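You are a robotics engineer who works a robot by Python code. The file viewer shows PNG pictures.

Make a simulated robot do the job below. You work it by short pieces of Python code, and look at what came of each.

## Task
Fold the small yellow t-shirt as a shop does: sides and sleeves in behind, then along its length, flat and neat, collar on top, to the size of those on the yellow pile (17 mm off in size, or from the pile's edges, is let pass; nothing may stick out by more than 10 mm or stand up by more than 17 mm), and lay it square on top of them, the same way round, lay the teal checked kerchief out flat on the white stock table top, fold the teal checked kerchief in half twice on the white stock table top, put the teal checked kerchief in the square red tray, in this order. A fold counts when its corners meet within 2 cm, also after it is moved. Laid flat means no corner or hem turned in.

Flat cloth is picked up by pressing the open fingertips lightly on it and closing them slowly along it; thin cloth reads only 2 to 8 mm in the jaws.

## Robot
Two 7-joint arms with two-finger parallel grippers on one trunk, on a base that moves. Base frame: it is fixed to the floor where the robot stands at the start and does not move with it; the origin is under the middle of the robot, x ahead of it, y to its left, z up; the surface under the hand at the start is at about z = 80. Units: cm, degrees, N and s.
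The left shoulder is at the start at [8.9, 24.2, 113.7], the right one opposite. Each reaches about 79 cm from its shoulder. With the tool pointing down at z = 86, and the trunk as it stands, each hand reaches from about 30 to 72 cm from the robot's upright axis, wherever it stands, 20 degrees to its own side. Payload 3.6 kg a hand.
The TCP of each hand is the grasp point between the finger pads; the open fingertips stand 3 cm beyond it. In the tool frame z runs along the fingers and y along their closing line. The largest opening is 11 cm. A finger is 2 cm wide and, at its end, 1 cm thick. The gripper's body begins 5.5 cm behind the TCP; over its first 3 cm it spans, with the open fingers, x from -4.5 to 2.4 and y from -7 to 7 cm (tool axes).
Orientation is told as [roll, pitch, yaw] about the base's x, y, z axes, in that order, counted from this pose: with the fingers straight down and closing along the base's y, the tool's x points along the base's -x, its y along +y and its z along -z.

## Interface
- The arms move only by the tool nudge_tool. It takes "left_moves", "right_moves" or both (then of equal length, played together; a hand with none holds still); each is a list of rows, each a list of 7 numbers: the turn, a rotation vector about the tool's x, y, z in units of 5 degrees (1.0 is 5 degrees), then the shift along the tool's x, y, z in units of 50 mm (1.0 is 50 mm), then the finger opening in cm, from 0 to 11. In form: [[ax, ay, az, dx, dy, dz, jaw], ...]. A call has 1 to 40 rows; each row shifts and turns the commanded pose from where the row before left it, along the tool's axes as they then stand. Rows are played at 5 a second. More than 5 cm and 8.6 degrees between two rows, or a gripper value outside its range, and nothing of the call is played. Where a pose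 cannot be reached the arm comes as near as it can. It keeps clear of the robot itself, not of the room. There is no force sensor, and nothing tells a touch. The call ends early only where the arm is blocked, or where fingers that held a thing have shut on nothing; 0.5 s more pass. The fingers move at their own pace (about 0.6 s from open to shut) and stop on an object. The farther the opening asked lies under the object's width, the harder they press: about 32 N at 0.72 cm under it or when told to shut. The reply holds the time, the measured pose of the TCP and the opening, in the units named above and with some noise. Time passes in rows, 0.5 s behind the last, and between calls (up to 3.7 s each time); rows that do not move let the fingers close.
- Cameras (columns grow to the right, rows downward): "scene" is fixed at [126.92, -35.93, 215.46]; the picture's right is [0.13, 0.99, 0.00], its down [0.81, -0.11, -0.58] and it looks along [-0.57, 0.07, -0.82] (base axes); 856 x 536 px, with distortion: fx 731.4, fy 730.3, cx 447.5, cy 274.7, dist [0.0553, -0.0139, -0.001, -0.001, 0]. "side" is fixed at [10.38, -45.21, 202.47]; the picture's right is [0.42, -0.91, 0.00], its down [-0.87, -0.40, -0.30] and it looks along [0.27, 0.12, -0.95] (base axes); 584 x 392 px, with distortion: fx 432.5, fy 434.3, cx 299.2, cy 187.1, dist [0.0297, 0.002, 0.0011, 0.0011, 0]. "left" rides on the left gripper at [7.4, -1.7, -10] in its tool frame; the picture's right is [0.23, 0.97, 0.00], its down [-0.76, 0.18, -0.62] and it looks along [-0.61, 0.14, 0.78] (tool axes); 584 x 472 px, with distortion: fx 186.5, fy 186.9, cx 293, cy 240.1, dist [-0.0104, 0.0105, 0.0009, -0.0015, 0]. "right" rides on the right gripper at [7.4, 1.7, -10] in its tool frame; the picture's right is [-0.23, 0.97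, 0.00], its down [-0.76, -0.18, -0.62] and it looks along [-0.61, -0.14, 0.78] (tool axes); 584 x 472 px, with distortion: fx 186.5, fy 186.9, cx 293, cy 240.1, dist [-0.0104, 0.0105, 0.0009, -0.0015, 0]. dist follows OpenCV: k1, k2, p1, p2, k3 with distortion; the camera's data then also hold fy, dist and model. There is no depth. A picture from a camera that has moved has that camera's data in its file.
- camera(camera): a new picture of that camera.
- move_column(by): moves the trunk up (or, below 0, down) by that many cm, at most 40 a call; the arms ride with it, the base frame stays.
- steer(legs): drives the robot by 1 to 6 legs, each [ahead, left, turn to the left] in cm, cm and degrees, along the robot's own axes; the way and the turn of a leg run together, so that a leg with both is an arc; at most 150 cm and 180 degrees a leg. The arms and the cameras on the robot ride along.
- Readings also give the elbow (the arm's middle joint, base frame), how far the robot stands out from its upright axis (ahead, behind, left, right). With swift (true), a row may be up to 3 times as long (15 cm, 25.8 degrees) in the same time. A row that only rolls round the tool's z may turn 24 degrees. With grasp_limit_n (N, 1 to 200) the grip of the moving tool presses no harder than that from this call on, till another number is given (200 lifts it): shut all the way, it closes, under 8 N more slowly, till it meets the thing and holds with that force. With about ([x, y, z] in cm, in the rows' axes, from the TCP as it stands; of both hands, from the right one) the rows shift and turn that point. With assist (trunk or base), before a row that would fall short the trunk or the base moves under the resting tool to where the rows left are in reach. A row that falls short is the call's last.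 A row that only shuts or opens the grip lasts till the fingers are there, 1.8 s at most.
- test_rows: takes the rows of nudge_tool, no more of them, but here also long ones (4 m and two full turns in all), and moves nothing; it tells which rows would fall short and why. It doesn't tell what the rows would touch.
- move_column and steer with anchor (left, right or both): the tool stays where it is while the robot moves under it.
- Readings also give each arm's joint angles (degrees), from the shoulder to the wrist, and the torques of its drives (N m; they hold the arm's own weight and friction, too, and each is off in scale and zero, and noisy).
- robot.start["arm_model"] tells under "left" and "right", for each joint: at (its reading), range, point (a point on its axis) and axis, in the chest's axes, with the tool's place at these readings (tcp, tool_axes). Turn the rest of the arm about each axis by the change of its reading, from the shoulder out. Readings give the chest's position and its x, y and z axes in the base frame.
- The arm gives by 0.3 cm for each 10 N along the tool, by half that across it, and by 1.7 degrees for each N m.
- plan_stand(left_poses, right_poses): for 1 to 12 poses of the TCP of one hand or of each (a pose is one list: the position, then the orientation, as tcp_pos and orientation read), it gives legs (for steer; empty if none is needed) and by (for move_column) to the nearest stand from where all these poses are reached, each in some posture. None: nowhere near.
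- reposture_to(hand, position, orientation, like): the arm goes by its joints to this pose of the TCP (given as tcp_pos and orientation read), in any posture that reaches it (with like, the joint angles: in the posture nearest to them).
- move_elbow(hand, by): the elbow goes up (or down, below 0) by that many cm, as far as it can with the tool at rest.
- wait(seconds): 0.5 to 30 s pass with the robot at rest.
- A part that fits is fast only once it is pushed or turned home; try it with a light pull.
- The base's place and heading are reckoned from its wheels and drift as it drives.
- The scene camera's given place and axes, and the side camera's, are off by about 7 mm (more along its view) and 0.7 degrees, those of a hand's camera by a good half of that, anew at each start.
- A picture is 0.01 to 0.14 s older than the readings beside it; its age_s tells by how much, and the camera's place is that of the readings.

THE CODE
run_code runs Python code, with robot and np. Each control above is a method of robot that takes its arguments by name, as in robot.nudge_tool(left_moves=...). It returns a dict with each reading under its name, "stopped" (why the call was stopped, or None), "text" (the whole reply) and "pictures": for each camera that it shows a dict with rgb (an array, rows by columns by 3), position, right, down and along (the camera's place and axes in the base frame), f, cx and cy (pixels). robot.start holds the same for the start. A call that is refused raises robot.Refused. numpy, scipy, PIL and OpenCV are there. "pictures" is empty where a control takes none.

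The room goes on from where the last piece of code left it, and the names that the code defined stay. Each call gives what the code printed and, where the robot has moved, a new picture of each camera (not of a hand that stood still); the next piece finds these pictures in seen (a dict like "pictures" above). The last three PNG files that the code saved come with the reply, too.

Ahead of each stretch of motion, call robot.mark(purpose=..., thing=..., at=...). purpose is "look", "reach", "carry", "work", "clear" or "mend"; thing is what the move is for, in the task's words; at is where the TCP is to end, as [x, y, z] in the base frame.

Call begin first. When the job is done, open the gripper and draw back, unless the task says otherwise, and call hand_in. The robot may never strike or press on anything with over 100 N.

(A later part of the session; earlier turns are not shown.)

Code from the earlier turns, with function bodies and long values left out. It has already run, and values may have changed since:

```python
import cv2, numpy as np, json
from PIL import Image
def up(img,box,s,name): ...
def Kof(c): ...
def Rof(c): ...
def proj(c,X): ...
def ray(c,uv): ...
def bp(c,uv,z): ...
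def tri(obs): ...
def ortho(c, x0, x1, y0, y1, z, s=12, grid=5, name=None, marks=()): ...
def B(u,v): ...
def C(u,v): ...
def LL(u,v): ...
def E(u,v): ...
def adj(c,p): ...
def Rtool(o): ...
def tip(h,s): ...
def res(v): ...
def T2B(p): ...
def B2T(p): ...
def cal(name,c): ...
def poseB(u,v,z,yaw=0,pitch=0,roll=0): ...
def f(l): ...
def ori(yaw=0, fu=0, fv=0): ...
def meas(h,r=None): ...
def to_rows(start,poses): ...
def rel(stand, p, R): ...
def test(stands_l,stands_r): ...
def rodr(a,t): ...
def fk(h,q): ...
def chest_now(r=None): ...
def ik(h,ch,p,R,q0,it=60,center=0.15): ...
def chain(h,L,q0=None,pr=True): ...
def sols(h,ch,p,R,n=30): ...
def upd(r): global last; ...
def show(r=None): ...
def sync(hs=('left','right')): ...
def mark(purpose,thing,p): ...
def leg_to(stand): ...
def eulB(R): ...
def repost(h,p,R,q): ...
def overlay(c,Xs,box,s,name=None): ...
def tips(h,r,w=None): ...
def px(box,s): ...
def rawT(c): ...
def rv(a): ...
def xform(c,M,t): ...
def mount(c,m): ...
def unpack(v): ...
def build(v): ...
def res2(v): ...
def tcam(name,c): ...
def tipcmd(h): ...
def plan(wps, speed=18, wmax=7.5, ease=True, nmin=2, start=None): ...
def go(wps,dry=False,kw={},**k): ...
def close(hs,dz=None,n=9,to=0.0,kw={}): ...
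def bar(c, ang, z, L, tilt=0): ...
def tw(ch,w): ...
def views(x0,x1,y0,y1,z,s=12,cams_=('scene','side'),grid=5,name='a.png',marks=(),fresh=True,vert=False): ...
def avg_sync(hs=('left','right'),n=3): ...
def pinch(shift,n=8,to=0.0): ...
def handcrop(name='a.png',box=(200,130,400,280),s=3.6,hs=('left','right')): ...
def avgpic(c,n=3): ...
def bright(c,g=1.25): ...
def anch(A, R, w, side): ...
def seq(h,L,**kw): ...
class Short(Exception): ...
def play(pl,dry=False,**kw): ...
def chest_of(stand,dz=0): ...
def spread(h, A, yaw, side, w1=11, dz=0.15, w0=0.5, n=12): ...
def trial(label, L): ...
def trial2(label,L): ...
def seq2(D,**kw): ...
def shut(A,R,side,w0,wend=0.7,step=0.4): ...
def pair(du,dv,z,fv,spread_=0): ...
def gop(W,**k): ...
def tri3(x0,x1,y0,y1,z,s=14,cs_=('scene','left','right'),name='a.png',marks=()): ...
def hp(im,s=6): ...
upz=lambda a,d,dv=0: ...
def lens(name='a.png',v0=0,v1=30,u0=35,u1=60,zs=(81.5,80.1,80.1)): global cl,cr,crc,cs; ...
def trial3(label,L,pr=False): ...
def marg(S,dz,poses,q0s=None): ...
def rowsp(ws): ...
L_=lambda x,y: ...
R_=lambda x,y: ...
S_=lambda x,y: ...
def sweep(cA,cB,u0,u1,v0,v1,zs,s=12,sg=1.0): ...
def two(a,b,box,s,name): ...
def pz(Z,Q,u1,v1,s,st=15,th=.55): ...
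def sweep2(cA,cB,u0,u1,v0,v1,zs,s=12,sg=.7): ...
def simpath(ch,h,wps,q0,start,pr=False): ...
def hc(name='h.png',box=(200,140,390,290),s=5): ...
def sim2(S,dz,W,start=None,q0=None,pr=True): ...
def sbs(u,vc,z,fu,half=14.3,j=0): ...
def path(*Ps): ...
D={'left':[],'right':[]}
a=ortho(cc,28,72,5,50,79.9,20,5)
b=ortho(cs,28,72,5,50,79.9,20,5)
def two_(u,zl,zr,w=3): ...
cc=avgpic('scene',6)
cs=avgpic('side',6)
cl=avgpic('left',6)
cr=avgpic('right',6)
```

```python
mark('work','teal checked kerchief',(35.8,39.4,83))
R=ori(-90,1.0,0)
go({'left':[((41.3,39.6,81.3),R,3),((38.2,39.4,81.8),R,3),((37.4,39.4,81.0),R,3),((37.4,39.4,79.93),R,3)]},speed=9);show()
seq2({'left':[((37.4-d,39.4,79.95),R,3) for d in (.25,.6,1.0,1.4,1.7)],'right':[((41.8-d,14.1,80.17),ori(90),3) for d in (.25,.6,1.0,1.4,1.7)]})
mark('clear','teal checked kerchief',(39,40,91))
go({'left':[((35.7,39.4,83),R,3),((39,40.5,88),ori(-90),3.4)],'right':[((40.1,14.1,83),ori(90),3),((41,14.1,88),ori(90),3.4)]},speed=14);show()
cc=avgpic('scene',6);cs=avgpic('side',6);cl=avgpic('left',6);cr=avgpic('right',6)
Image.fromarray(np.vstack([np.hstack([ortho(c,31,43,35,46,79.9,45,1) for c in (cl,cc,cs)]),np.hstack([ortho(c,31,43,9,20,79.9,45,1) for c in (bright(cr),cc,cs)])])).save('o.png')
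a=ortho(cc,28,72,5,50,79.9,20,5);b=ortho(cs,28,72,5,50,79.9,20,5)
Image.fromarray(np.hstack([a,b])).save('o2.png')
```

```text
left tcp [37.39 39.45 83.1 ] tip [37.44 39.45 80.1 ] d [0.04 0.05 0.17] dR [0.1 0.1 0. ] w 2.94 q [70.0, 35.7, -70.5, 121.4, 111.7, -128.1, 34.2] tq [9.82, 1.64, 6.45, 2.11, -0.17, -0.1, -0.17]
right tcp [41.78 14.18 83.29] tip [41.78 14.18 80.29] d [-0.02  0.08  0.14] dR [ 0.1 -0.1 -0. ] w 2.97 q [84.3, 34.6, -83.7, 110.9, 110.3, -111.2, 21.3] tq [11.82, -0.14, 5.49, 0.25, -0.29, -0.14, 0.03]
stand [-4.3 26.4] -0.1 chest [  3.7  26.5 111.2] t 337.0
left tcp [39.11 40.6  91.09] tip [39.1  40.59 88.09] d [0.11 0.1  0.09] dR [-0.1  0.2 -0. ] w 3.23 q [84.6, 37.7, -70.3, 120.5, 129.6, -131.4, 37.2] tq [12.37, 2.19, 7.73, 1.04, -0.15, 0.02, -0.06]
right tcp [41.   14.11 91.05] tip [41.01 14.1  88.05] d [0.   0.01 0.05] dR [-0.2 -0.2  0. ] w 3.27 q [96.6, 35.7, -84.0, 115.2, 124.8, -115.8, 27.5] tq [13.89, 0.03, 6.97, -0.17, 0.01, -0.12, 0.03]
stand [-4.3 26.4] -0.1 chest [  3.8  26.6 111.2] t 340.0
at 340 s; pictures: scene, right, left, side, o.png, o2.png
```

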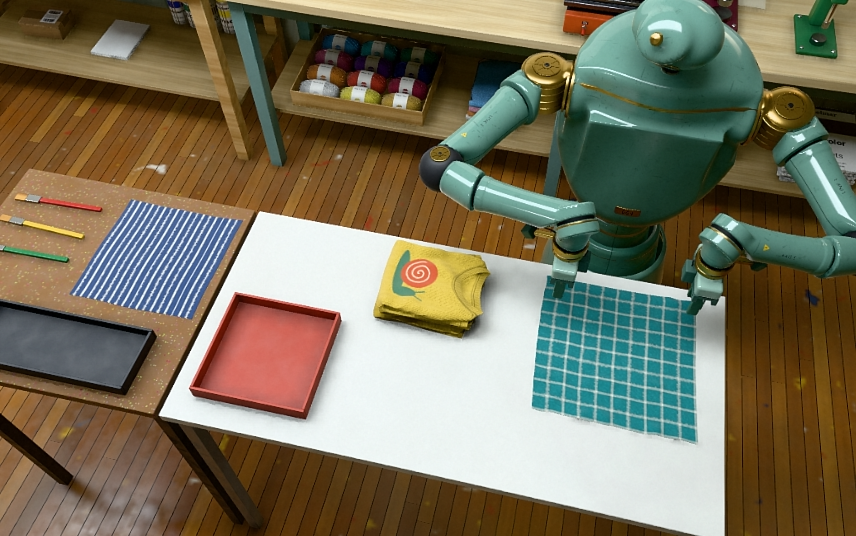

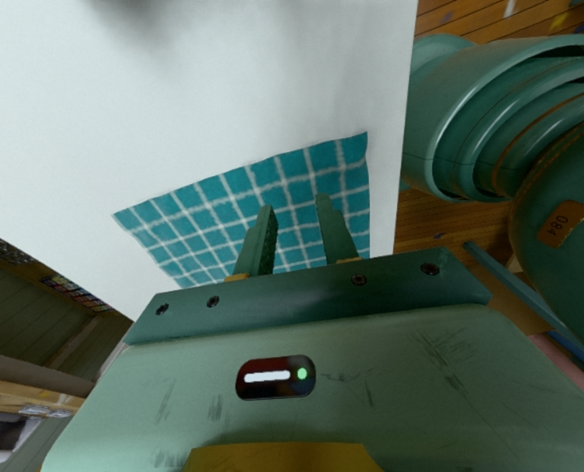

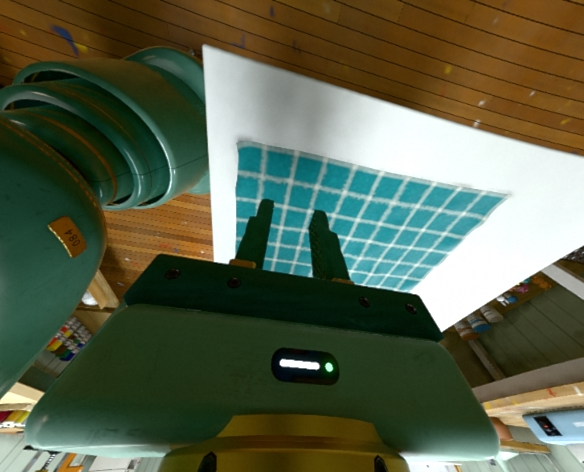

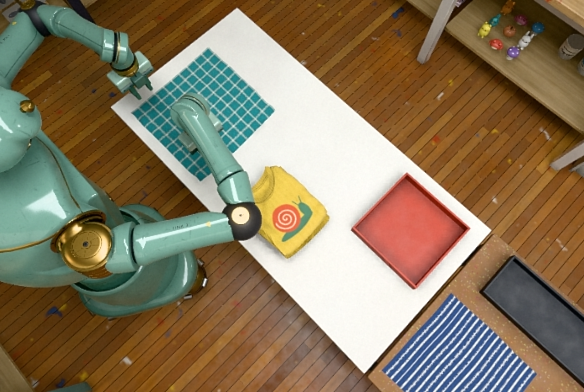

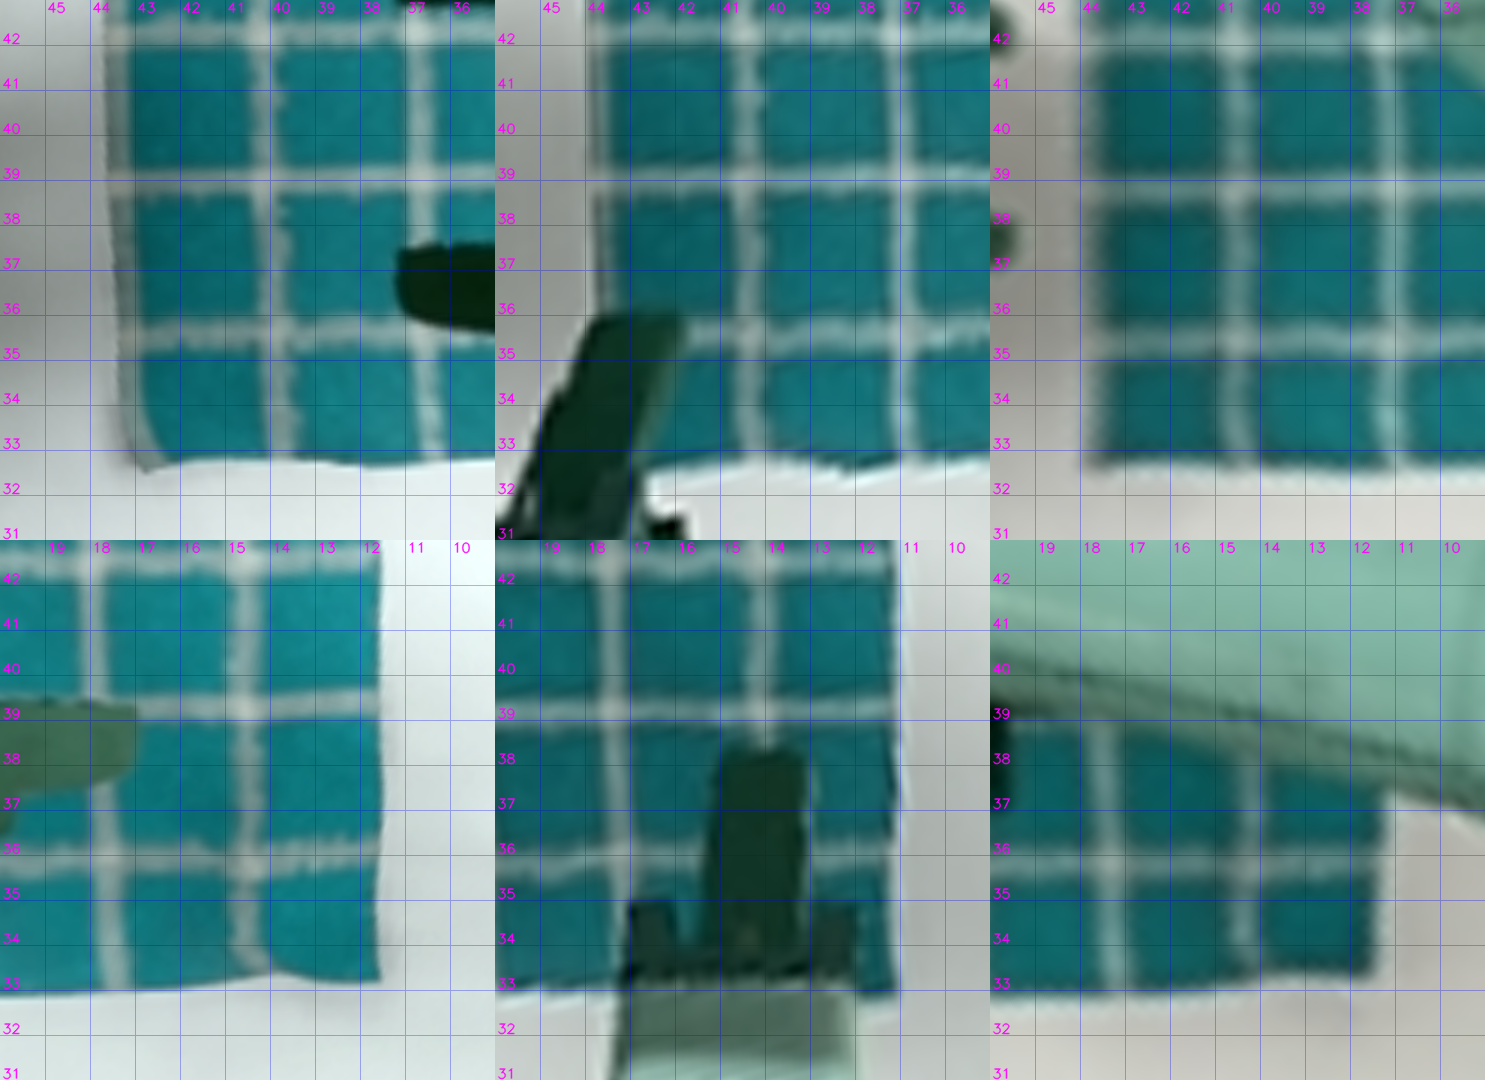

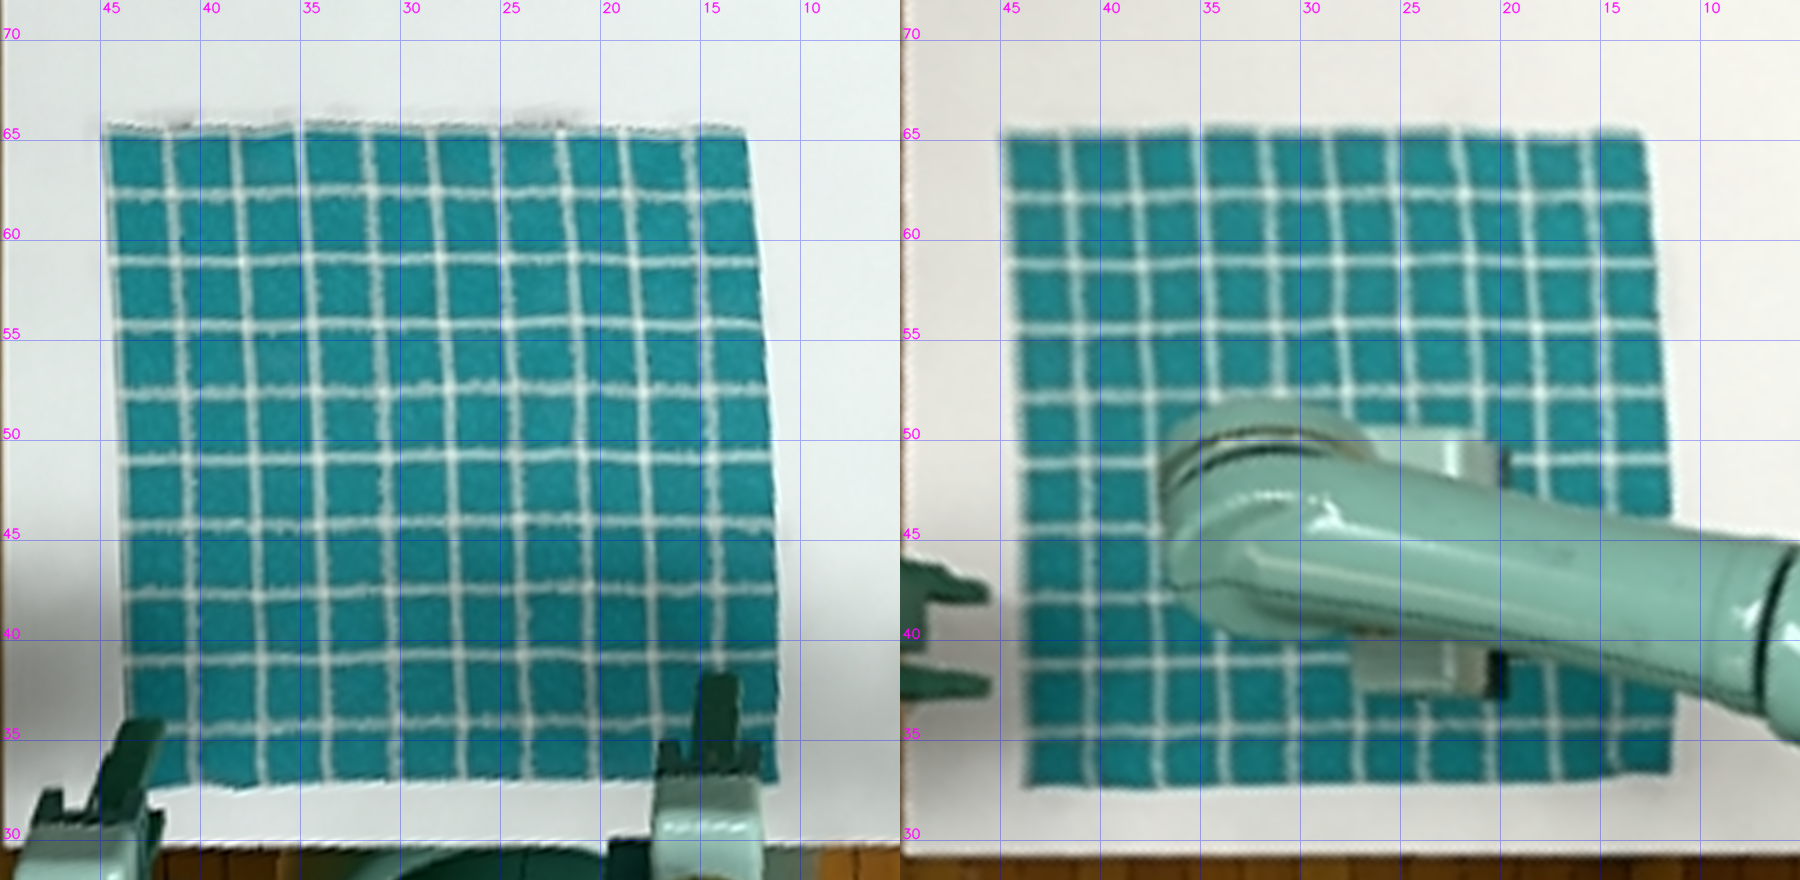

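```python
mark('reach','teal checked kerchief',(65,43.2,83))
upd(robot.steer(legs=[leg_to((-0.3,27.5,0))]));sync()
go({'left':[((57,42.8,87.5),ori(-90),3.2),((64.9,43.2,83),ori(-90,-1.5),3.2)],'right':[((57,14.7,87.5),ori(90),3.2),((64.9,14.6,83),ori(90,-1.5),3.2)]},speed=20);show()
cc=avgpic('scene',4);cl=avgpic('left',6);cr=avgpic('right',6)
Image.fromarray(np.hstack([ortho(cl,58,70,38,49,79.9,65,1),ortho(bright(cr),58,70,9,20,79.9,65,1)])).save('o.png')
```

```text
left tcp [65.02 43.24 86.02] tip [64.94 43.24 83.02] d [0.04 0.04 0.02] dR [ 0.  -0.1  0.2] w 3.23 q [83.0, 10.9, -54.1, 50.5, 99.6, -126.3, -15.1] tq [17.29, 1.24, 4.74, 3.97, -0.03, -0.01, -0.11]
right tcp [65.   14.67 85.94] tip [64.93 14.67 82.94] d [ 0.03  0.07 -0.06] dR [ 0.1 -0.1  0.2] w 3.27 q [91.0, 11.4, -74.9, 48.6, 111.0, -113.3, -17.4] tq [18.49, -0.48, 4.49, 1.44, -0.07, -0.02, 0.08]
stand [ 0.1 27.8] 0.0 chest [  7.8  27.7 111.2] t 343.4
at 343 s; pictures: scene, right, left, side, o.png
```

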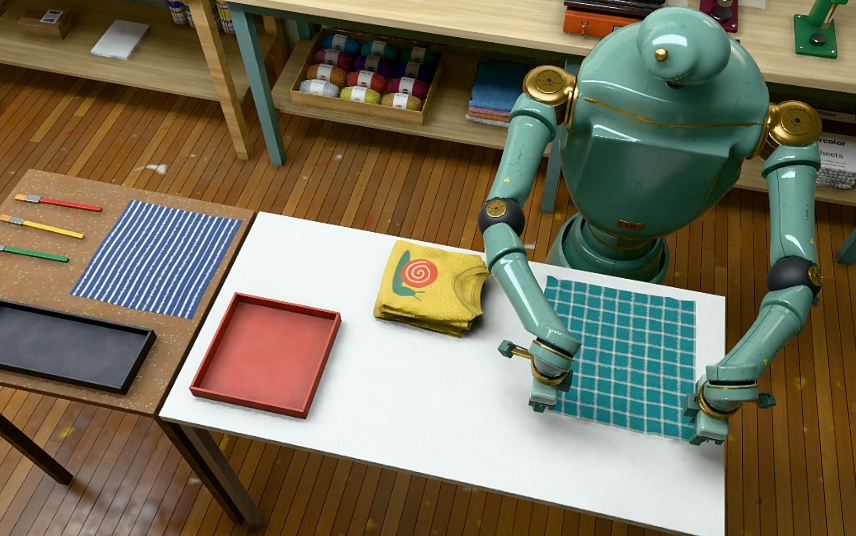

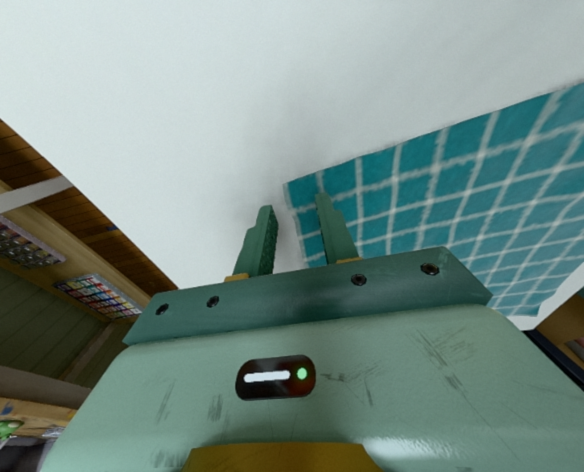

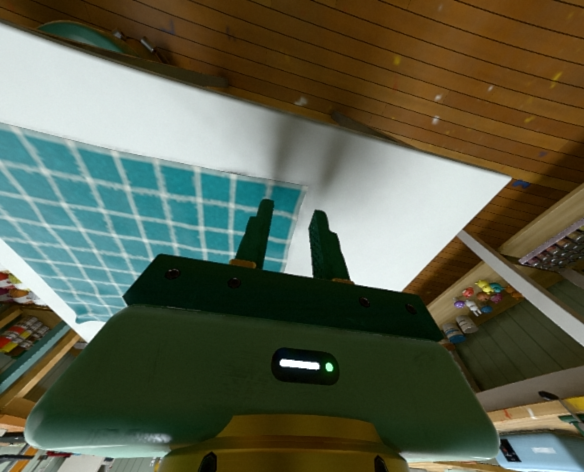

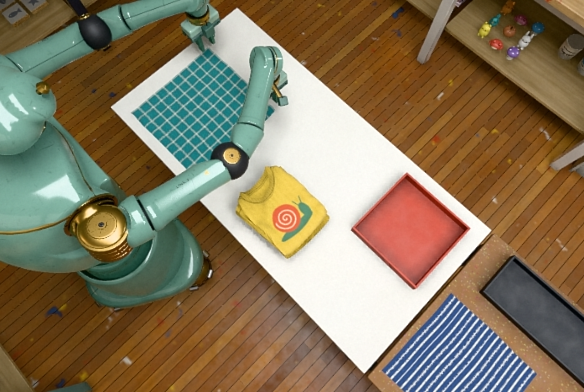

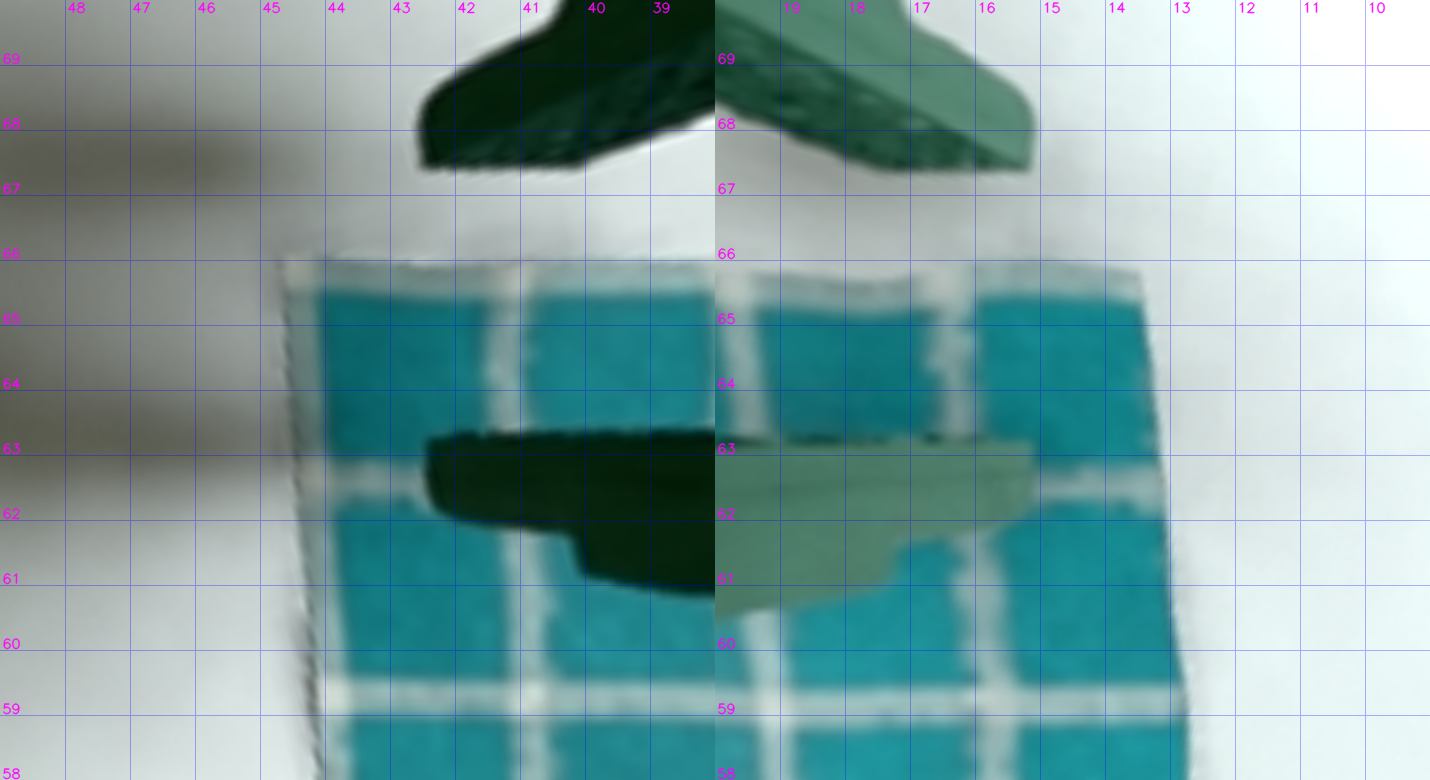

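```python
RLk=ori(-90,-1.5);RRk=ori(90,-1.5)
ALk=np.array([63.8,43.3,79.92]);ARk=np.array([63.65,14.75,80.1])
go({'left':[anch(ALk,RLk,3.1,-1)],'right':[anch(ARk,RRk,3.1,1)]},speed=7);show()
cl=avgpic('left',3);cr=avgpic('right',3);hc()
```

```text
left tcp [65.46 43.29 82.95] tip [65.39 43.29 79.95] d [ 0.03 -0.01  0.07] dR [ 0.  -0.2  0.2] w 3.2 q [81.2, 9.2, -54.3, 45.7, 93.7, -119.6, -21.5] tq [15.56, 1.12, 4.5, 3.41, 0.11, -0.04, -0.11]
right tcp [65.34 14.73 83.13] tip [65.27 14.74 80.13] d [ 0.06 -0.02  0.07] dR [ 0.1 -0.1  0.2] w 3.0 q [88.6, 9.4, -74.8, 44.3, 107.0, -109.0, -21.8] tq [17.51, -0.58, 3.95, 1.06, -0.01, -0.06, 0.04]
stand [ 0.1 27.8] 0.0 chest [  7.7  27.7 111.2] t 345.0
at 345 s; pictures: scene, right, left, side, h.png
```

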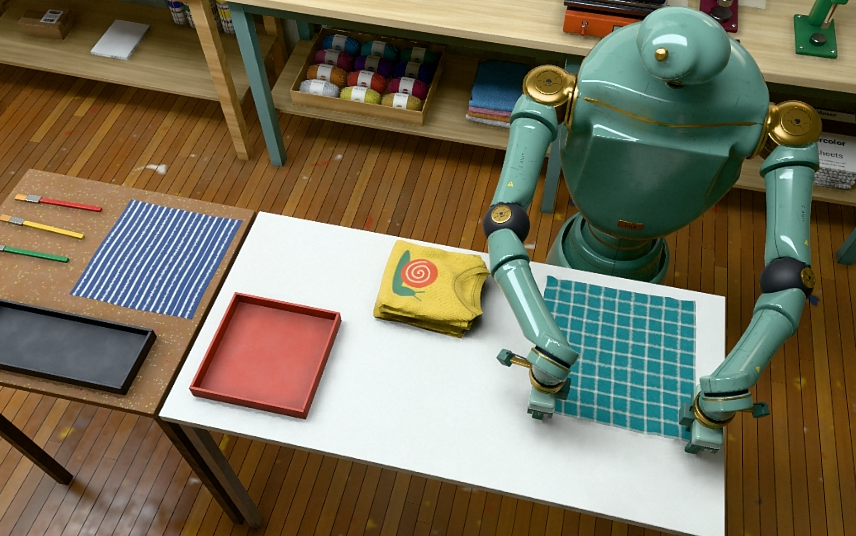

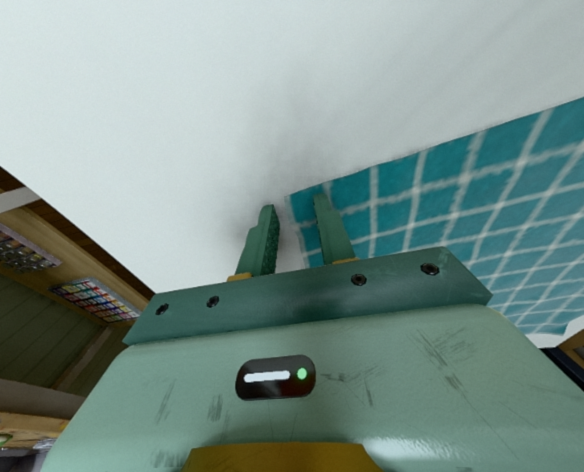

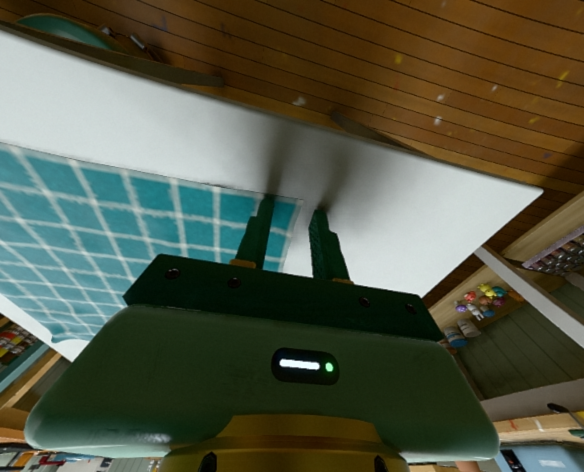

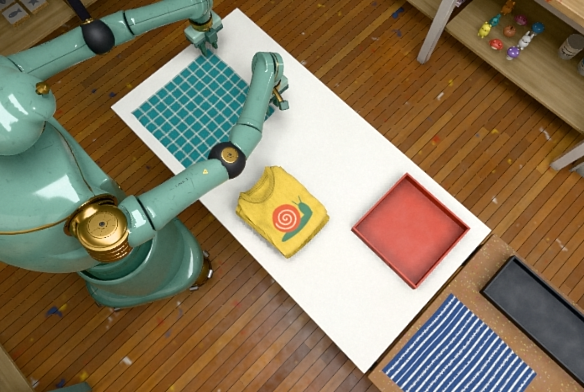

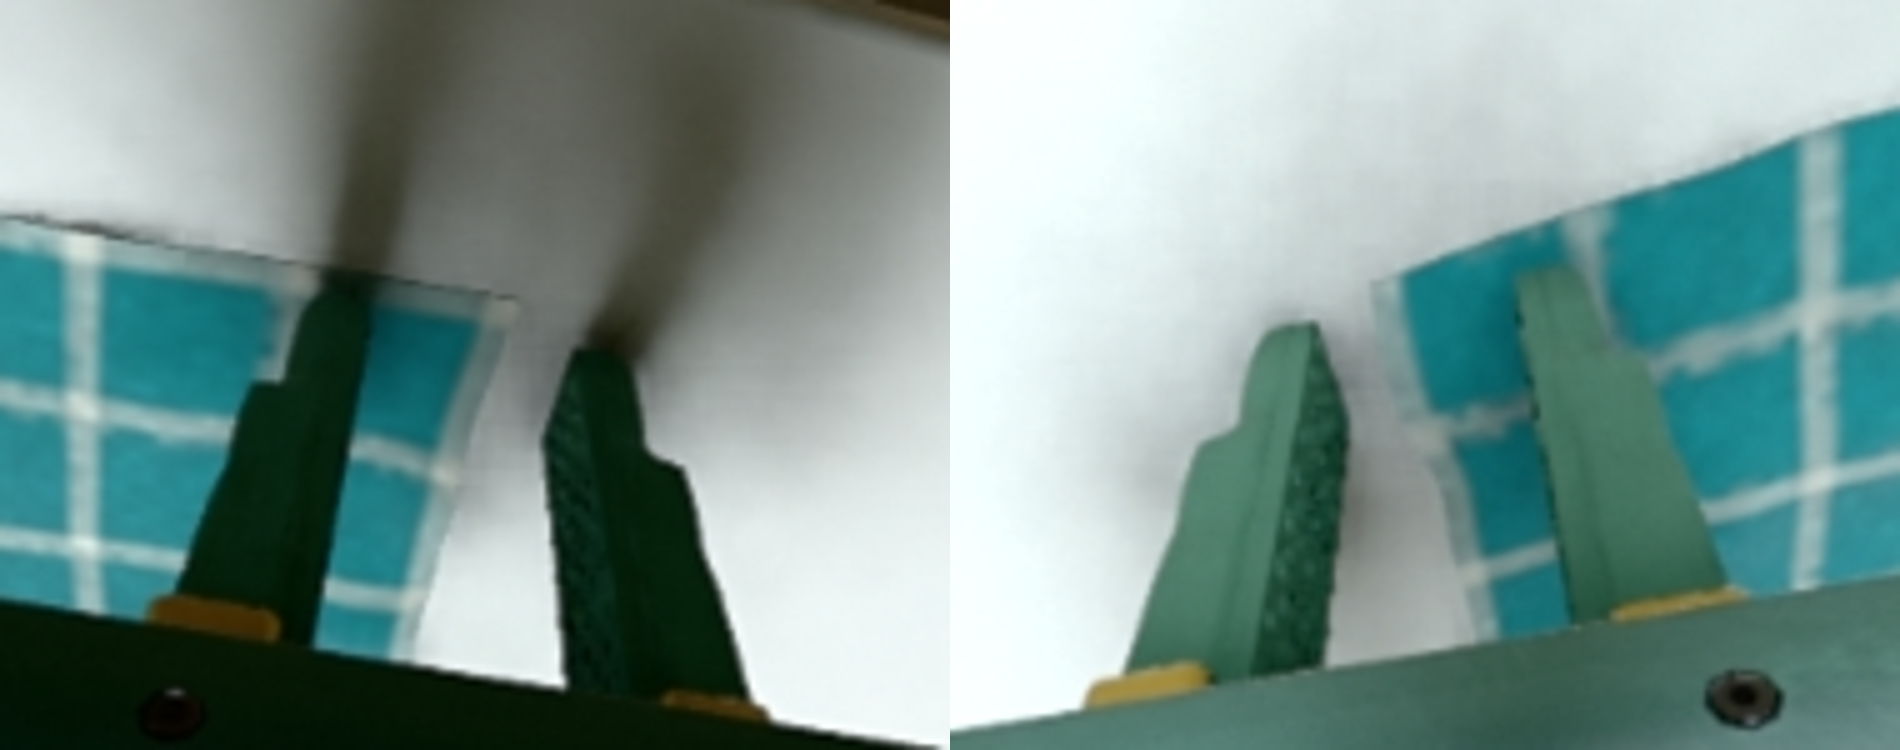

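```python
ALk[2]=79.79;ARk[2]=79.97
a=[anch(ALk,RLk,3.1,-1)]+shut(ALk,RLk,-1,3.1);b=[anch(ARk,RRk,3.1,1)]+shut(ARk,RRk,1,3.1)
a[0]=(a[0][0],a[0][1],2.8);b[0]=(b[0][0],b[0][1],2.8)
seq2({'left':a[1:],'right':b[1:]});show()
cl=avgpic('left',3);cr=avgpic('right',3);hc()
```

```text
left tcp [64.31 43.24 82.99] tip [64.25 43.23 79.99] d [ 0.09 -0.06  0.21] dR [-0.2 -0.3  0. ] w 0.07 q [79.3, 11.8, -54.3, 52.4, 96.0, -122.1, -17.2] tq [14.45, 0.52, 4.53, 2.35, 0.2, -0.16, -0.08]
right tcp [64.19 14.74 83.18] tip [64.12 14.75 80.18] d [ 0.12 -0.01  0.22] dR [ 0.2 -0.1  0.1] w 0.23 q [87.8, 12.3, -75.1, 50.7, 108.0, -110.2, -17.8] tq [15.14, -0.5, 3.57, 0.75, 0.1, -0.3, 0.04]
stand [ 0.1 27.8] 0.0 chest [  7.7  27.7 111.2] t 346.7
at 347 s; pictures: scene, right, left, side, h.png
```

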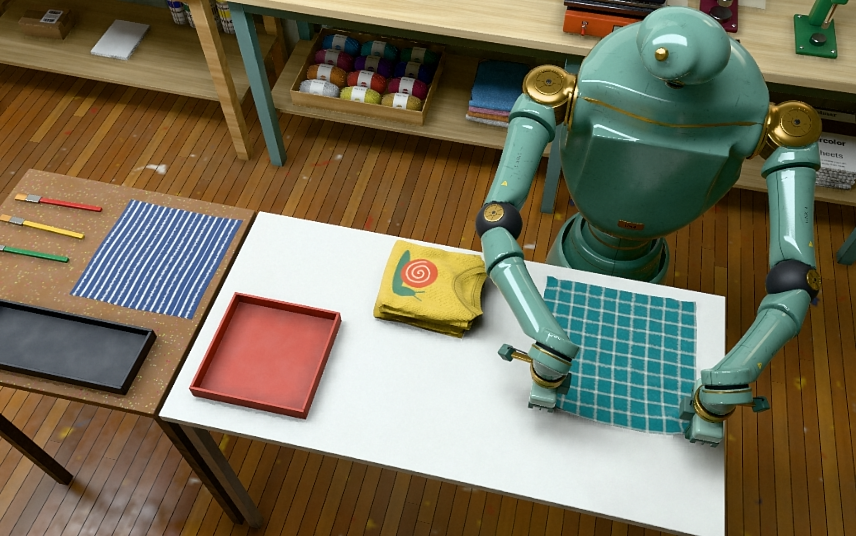

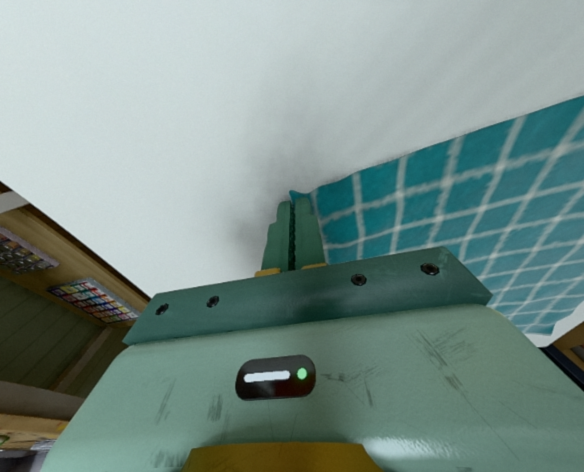

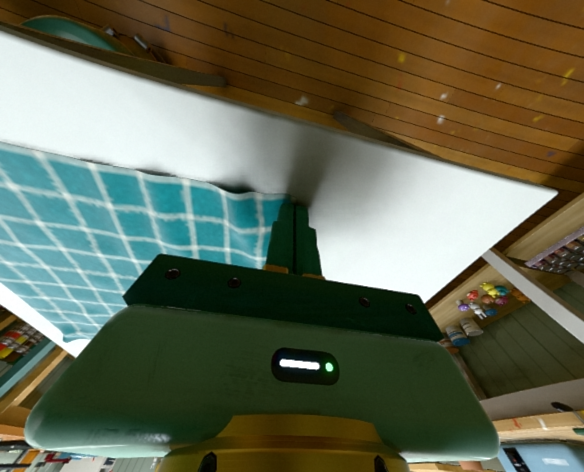

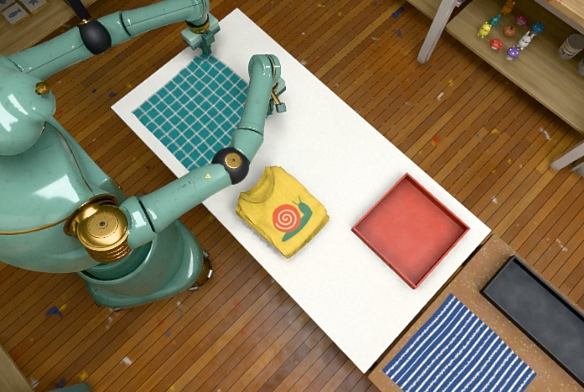

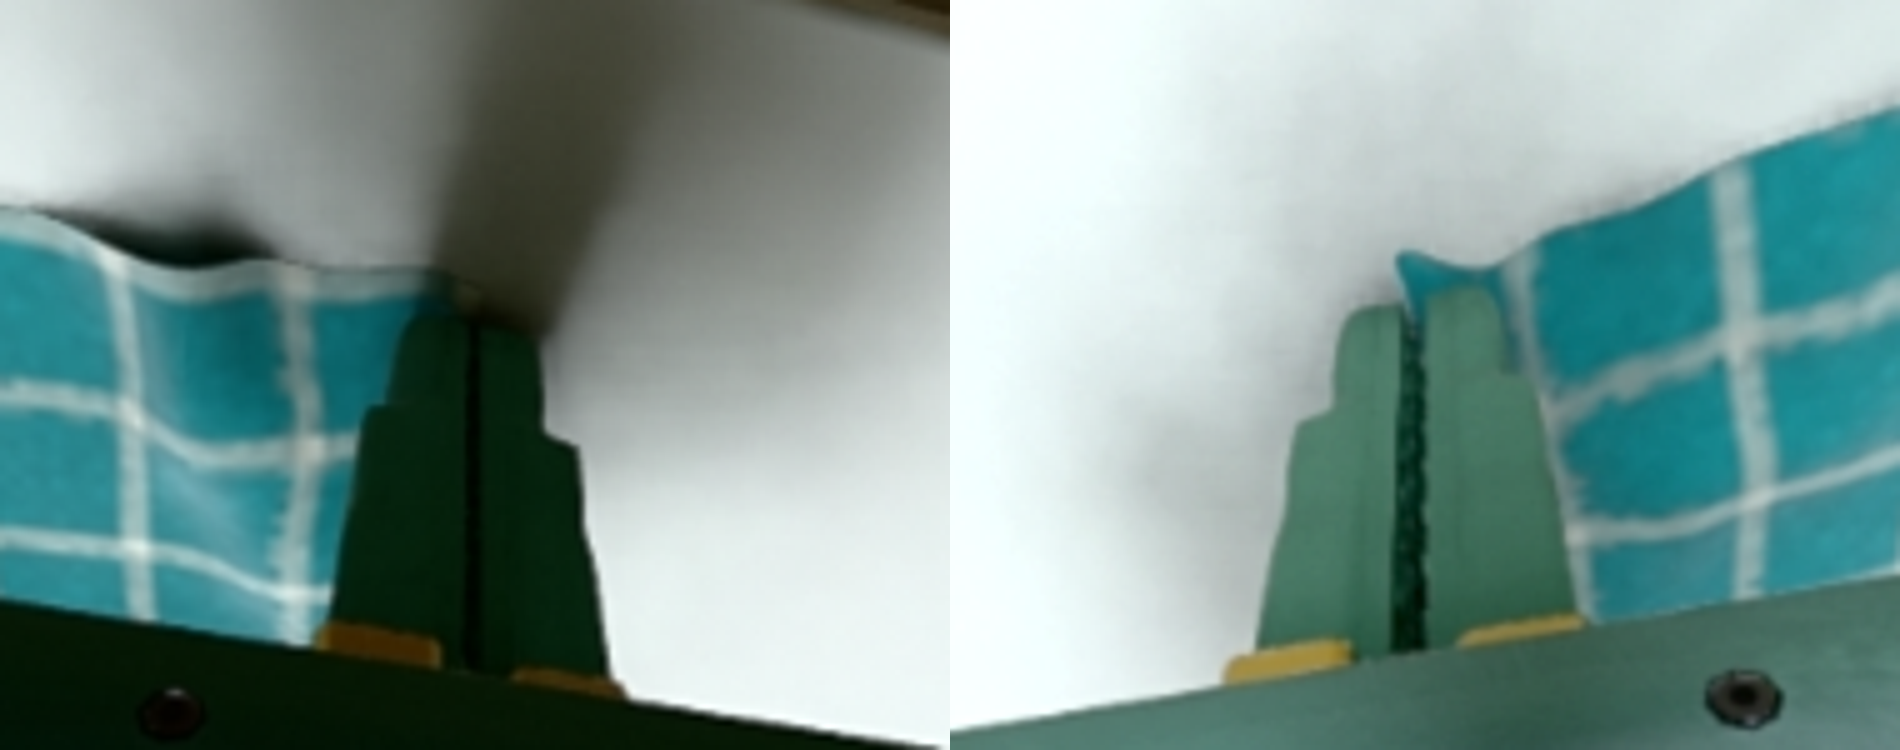

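```python
mark('mend','teal checked kerchief',(63.8,43.2,83))
RLk=ori(-90,0.3)
seq('left',[((64.15,43.3,80.5),RLk,0.5),((64.1,43.3,81.0),RLk,1.8),((64.0,43.3,81.2),RLk,3.1)]);show()
cl=avgpic('left',4);cs=avgpic('side',4)
Image.fromarray(np.hstack([ortho(cl,56,68,38,49,79.9,65,1),ortho(cs,56,68,38,49,79.9,65,1)])).save('o.png')
```

```text
left tcp [64.07 43.35 84.15] tip [64.09 43.35 81.15] d [ 0.09  0.05 -0.05] dR [ 0.1  0.  -0. ] w 3.07 q [79.3, 13.5, -54.5, 57.1, 97.3, -123.9, -13.9] tq [17.53, 0.69, 6.46, 4.04, 0.04, -0.04, -0.1]
right tcp [64.2  14.74 83.18] tip [64.12 14.75 80.18] d [ 0.12 -0.01  0.22] dR [0.2 0.  0.1] w 0.23 q [87.9, 12.3, -75.1, 50.7, 108.0, -110.3, -17.7] tq [15.26, -0.64, 3.44, 0.78, 0.03, -0.24, 0.07]
stand [ 0.1 27.8] 0.0 chest [  7.8  27.7 111.2] t 347.8
at 348 s; pictures: scene, left, side, o.png
```

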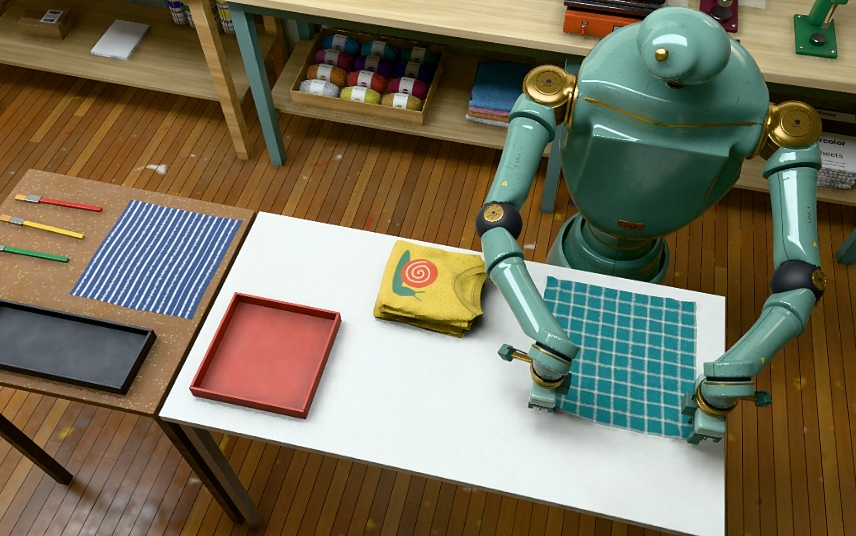

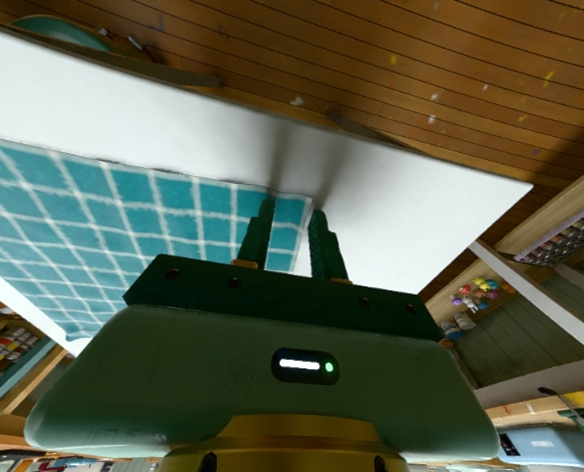

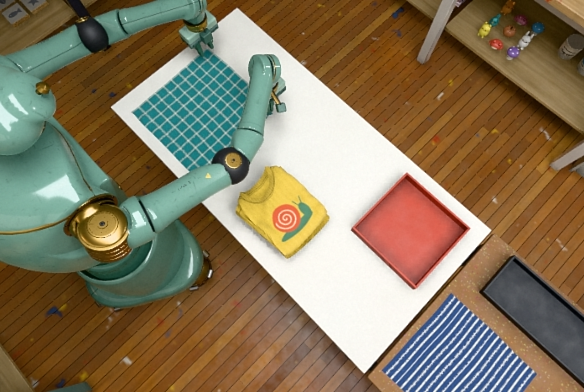

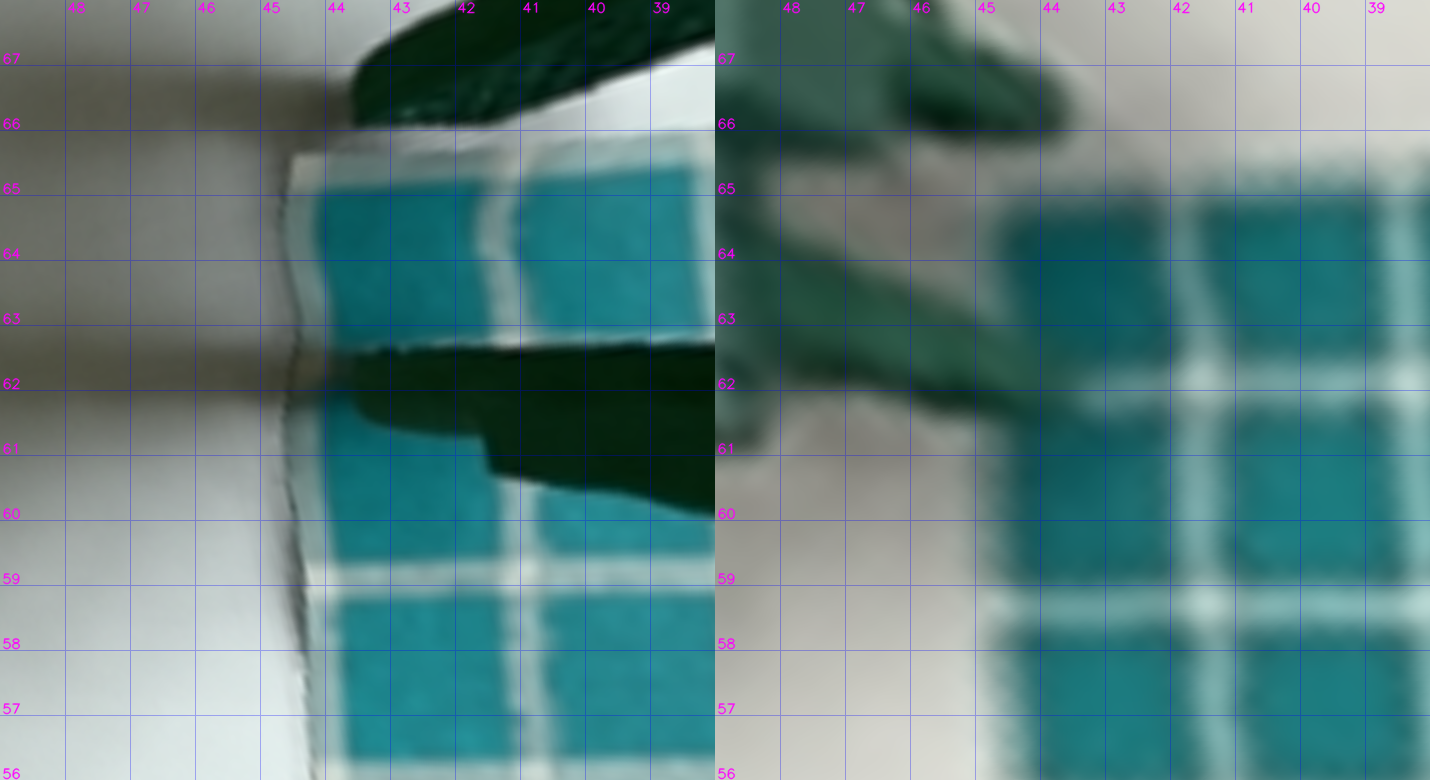

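```python
ALk=np.array([63.35,43.3,79.8])
a0=anch(ALk,RLk,3.2,-1)
seq('left',[upz(a0,1.1),upz(a0,.5),upz(a0,.1),a0]+shut(ALk,RLk,-1,3.2));show()
cl=avgpic('left',3);cr=avgpic('right',3);hc()
```

```text
left tcp [63.84 43.24 82.98] tip [63.86 43.23 79.98] d [ 0.15 -0.06  0.18] dR [-0.2 -0.2 -0.1] w 0.2 q [77.9, 13.6, -54.4, 57.4, 95.5, -122.0, -15.1] tq [13.94, 1.26, 4.31, 3.71, 0.25, -0.24, 0.0]
right tcp [64.18 14.73 83.18] tip [64.11 14.74 80.18] d [ 0.11 -0.02  0.22] dR [0.2 0.  0.1] w 0.23 q [87.8, 12.3, -75.1, 50.6, 108.0, -110.2, -17.8] tq [15.33, -0.38, 3.62, 0.84, 0.07, -0.2, 0.05]
stand [ 0.1 27.8] 0.0 chest [  7.7  27.7 111.2] t 350.0
at 350 s; pictures: scene, left, side, h.png
```

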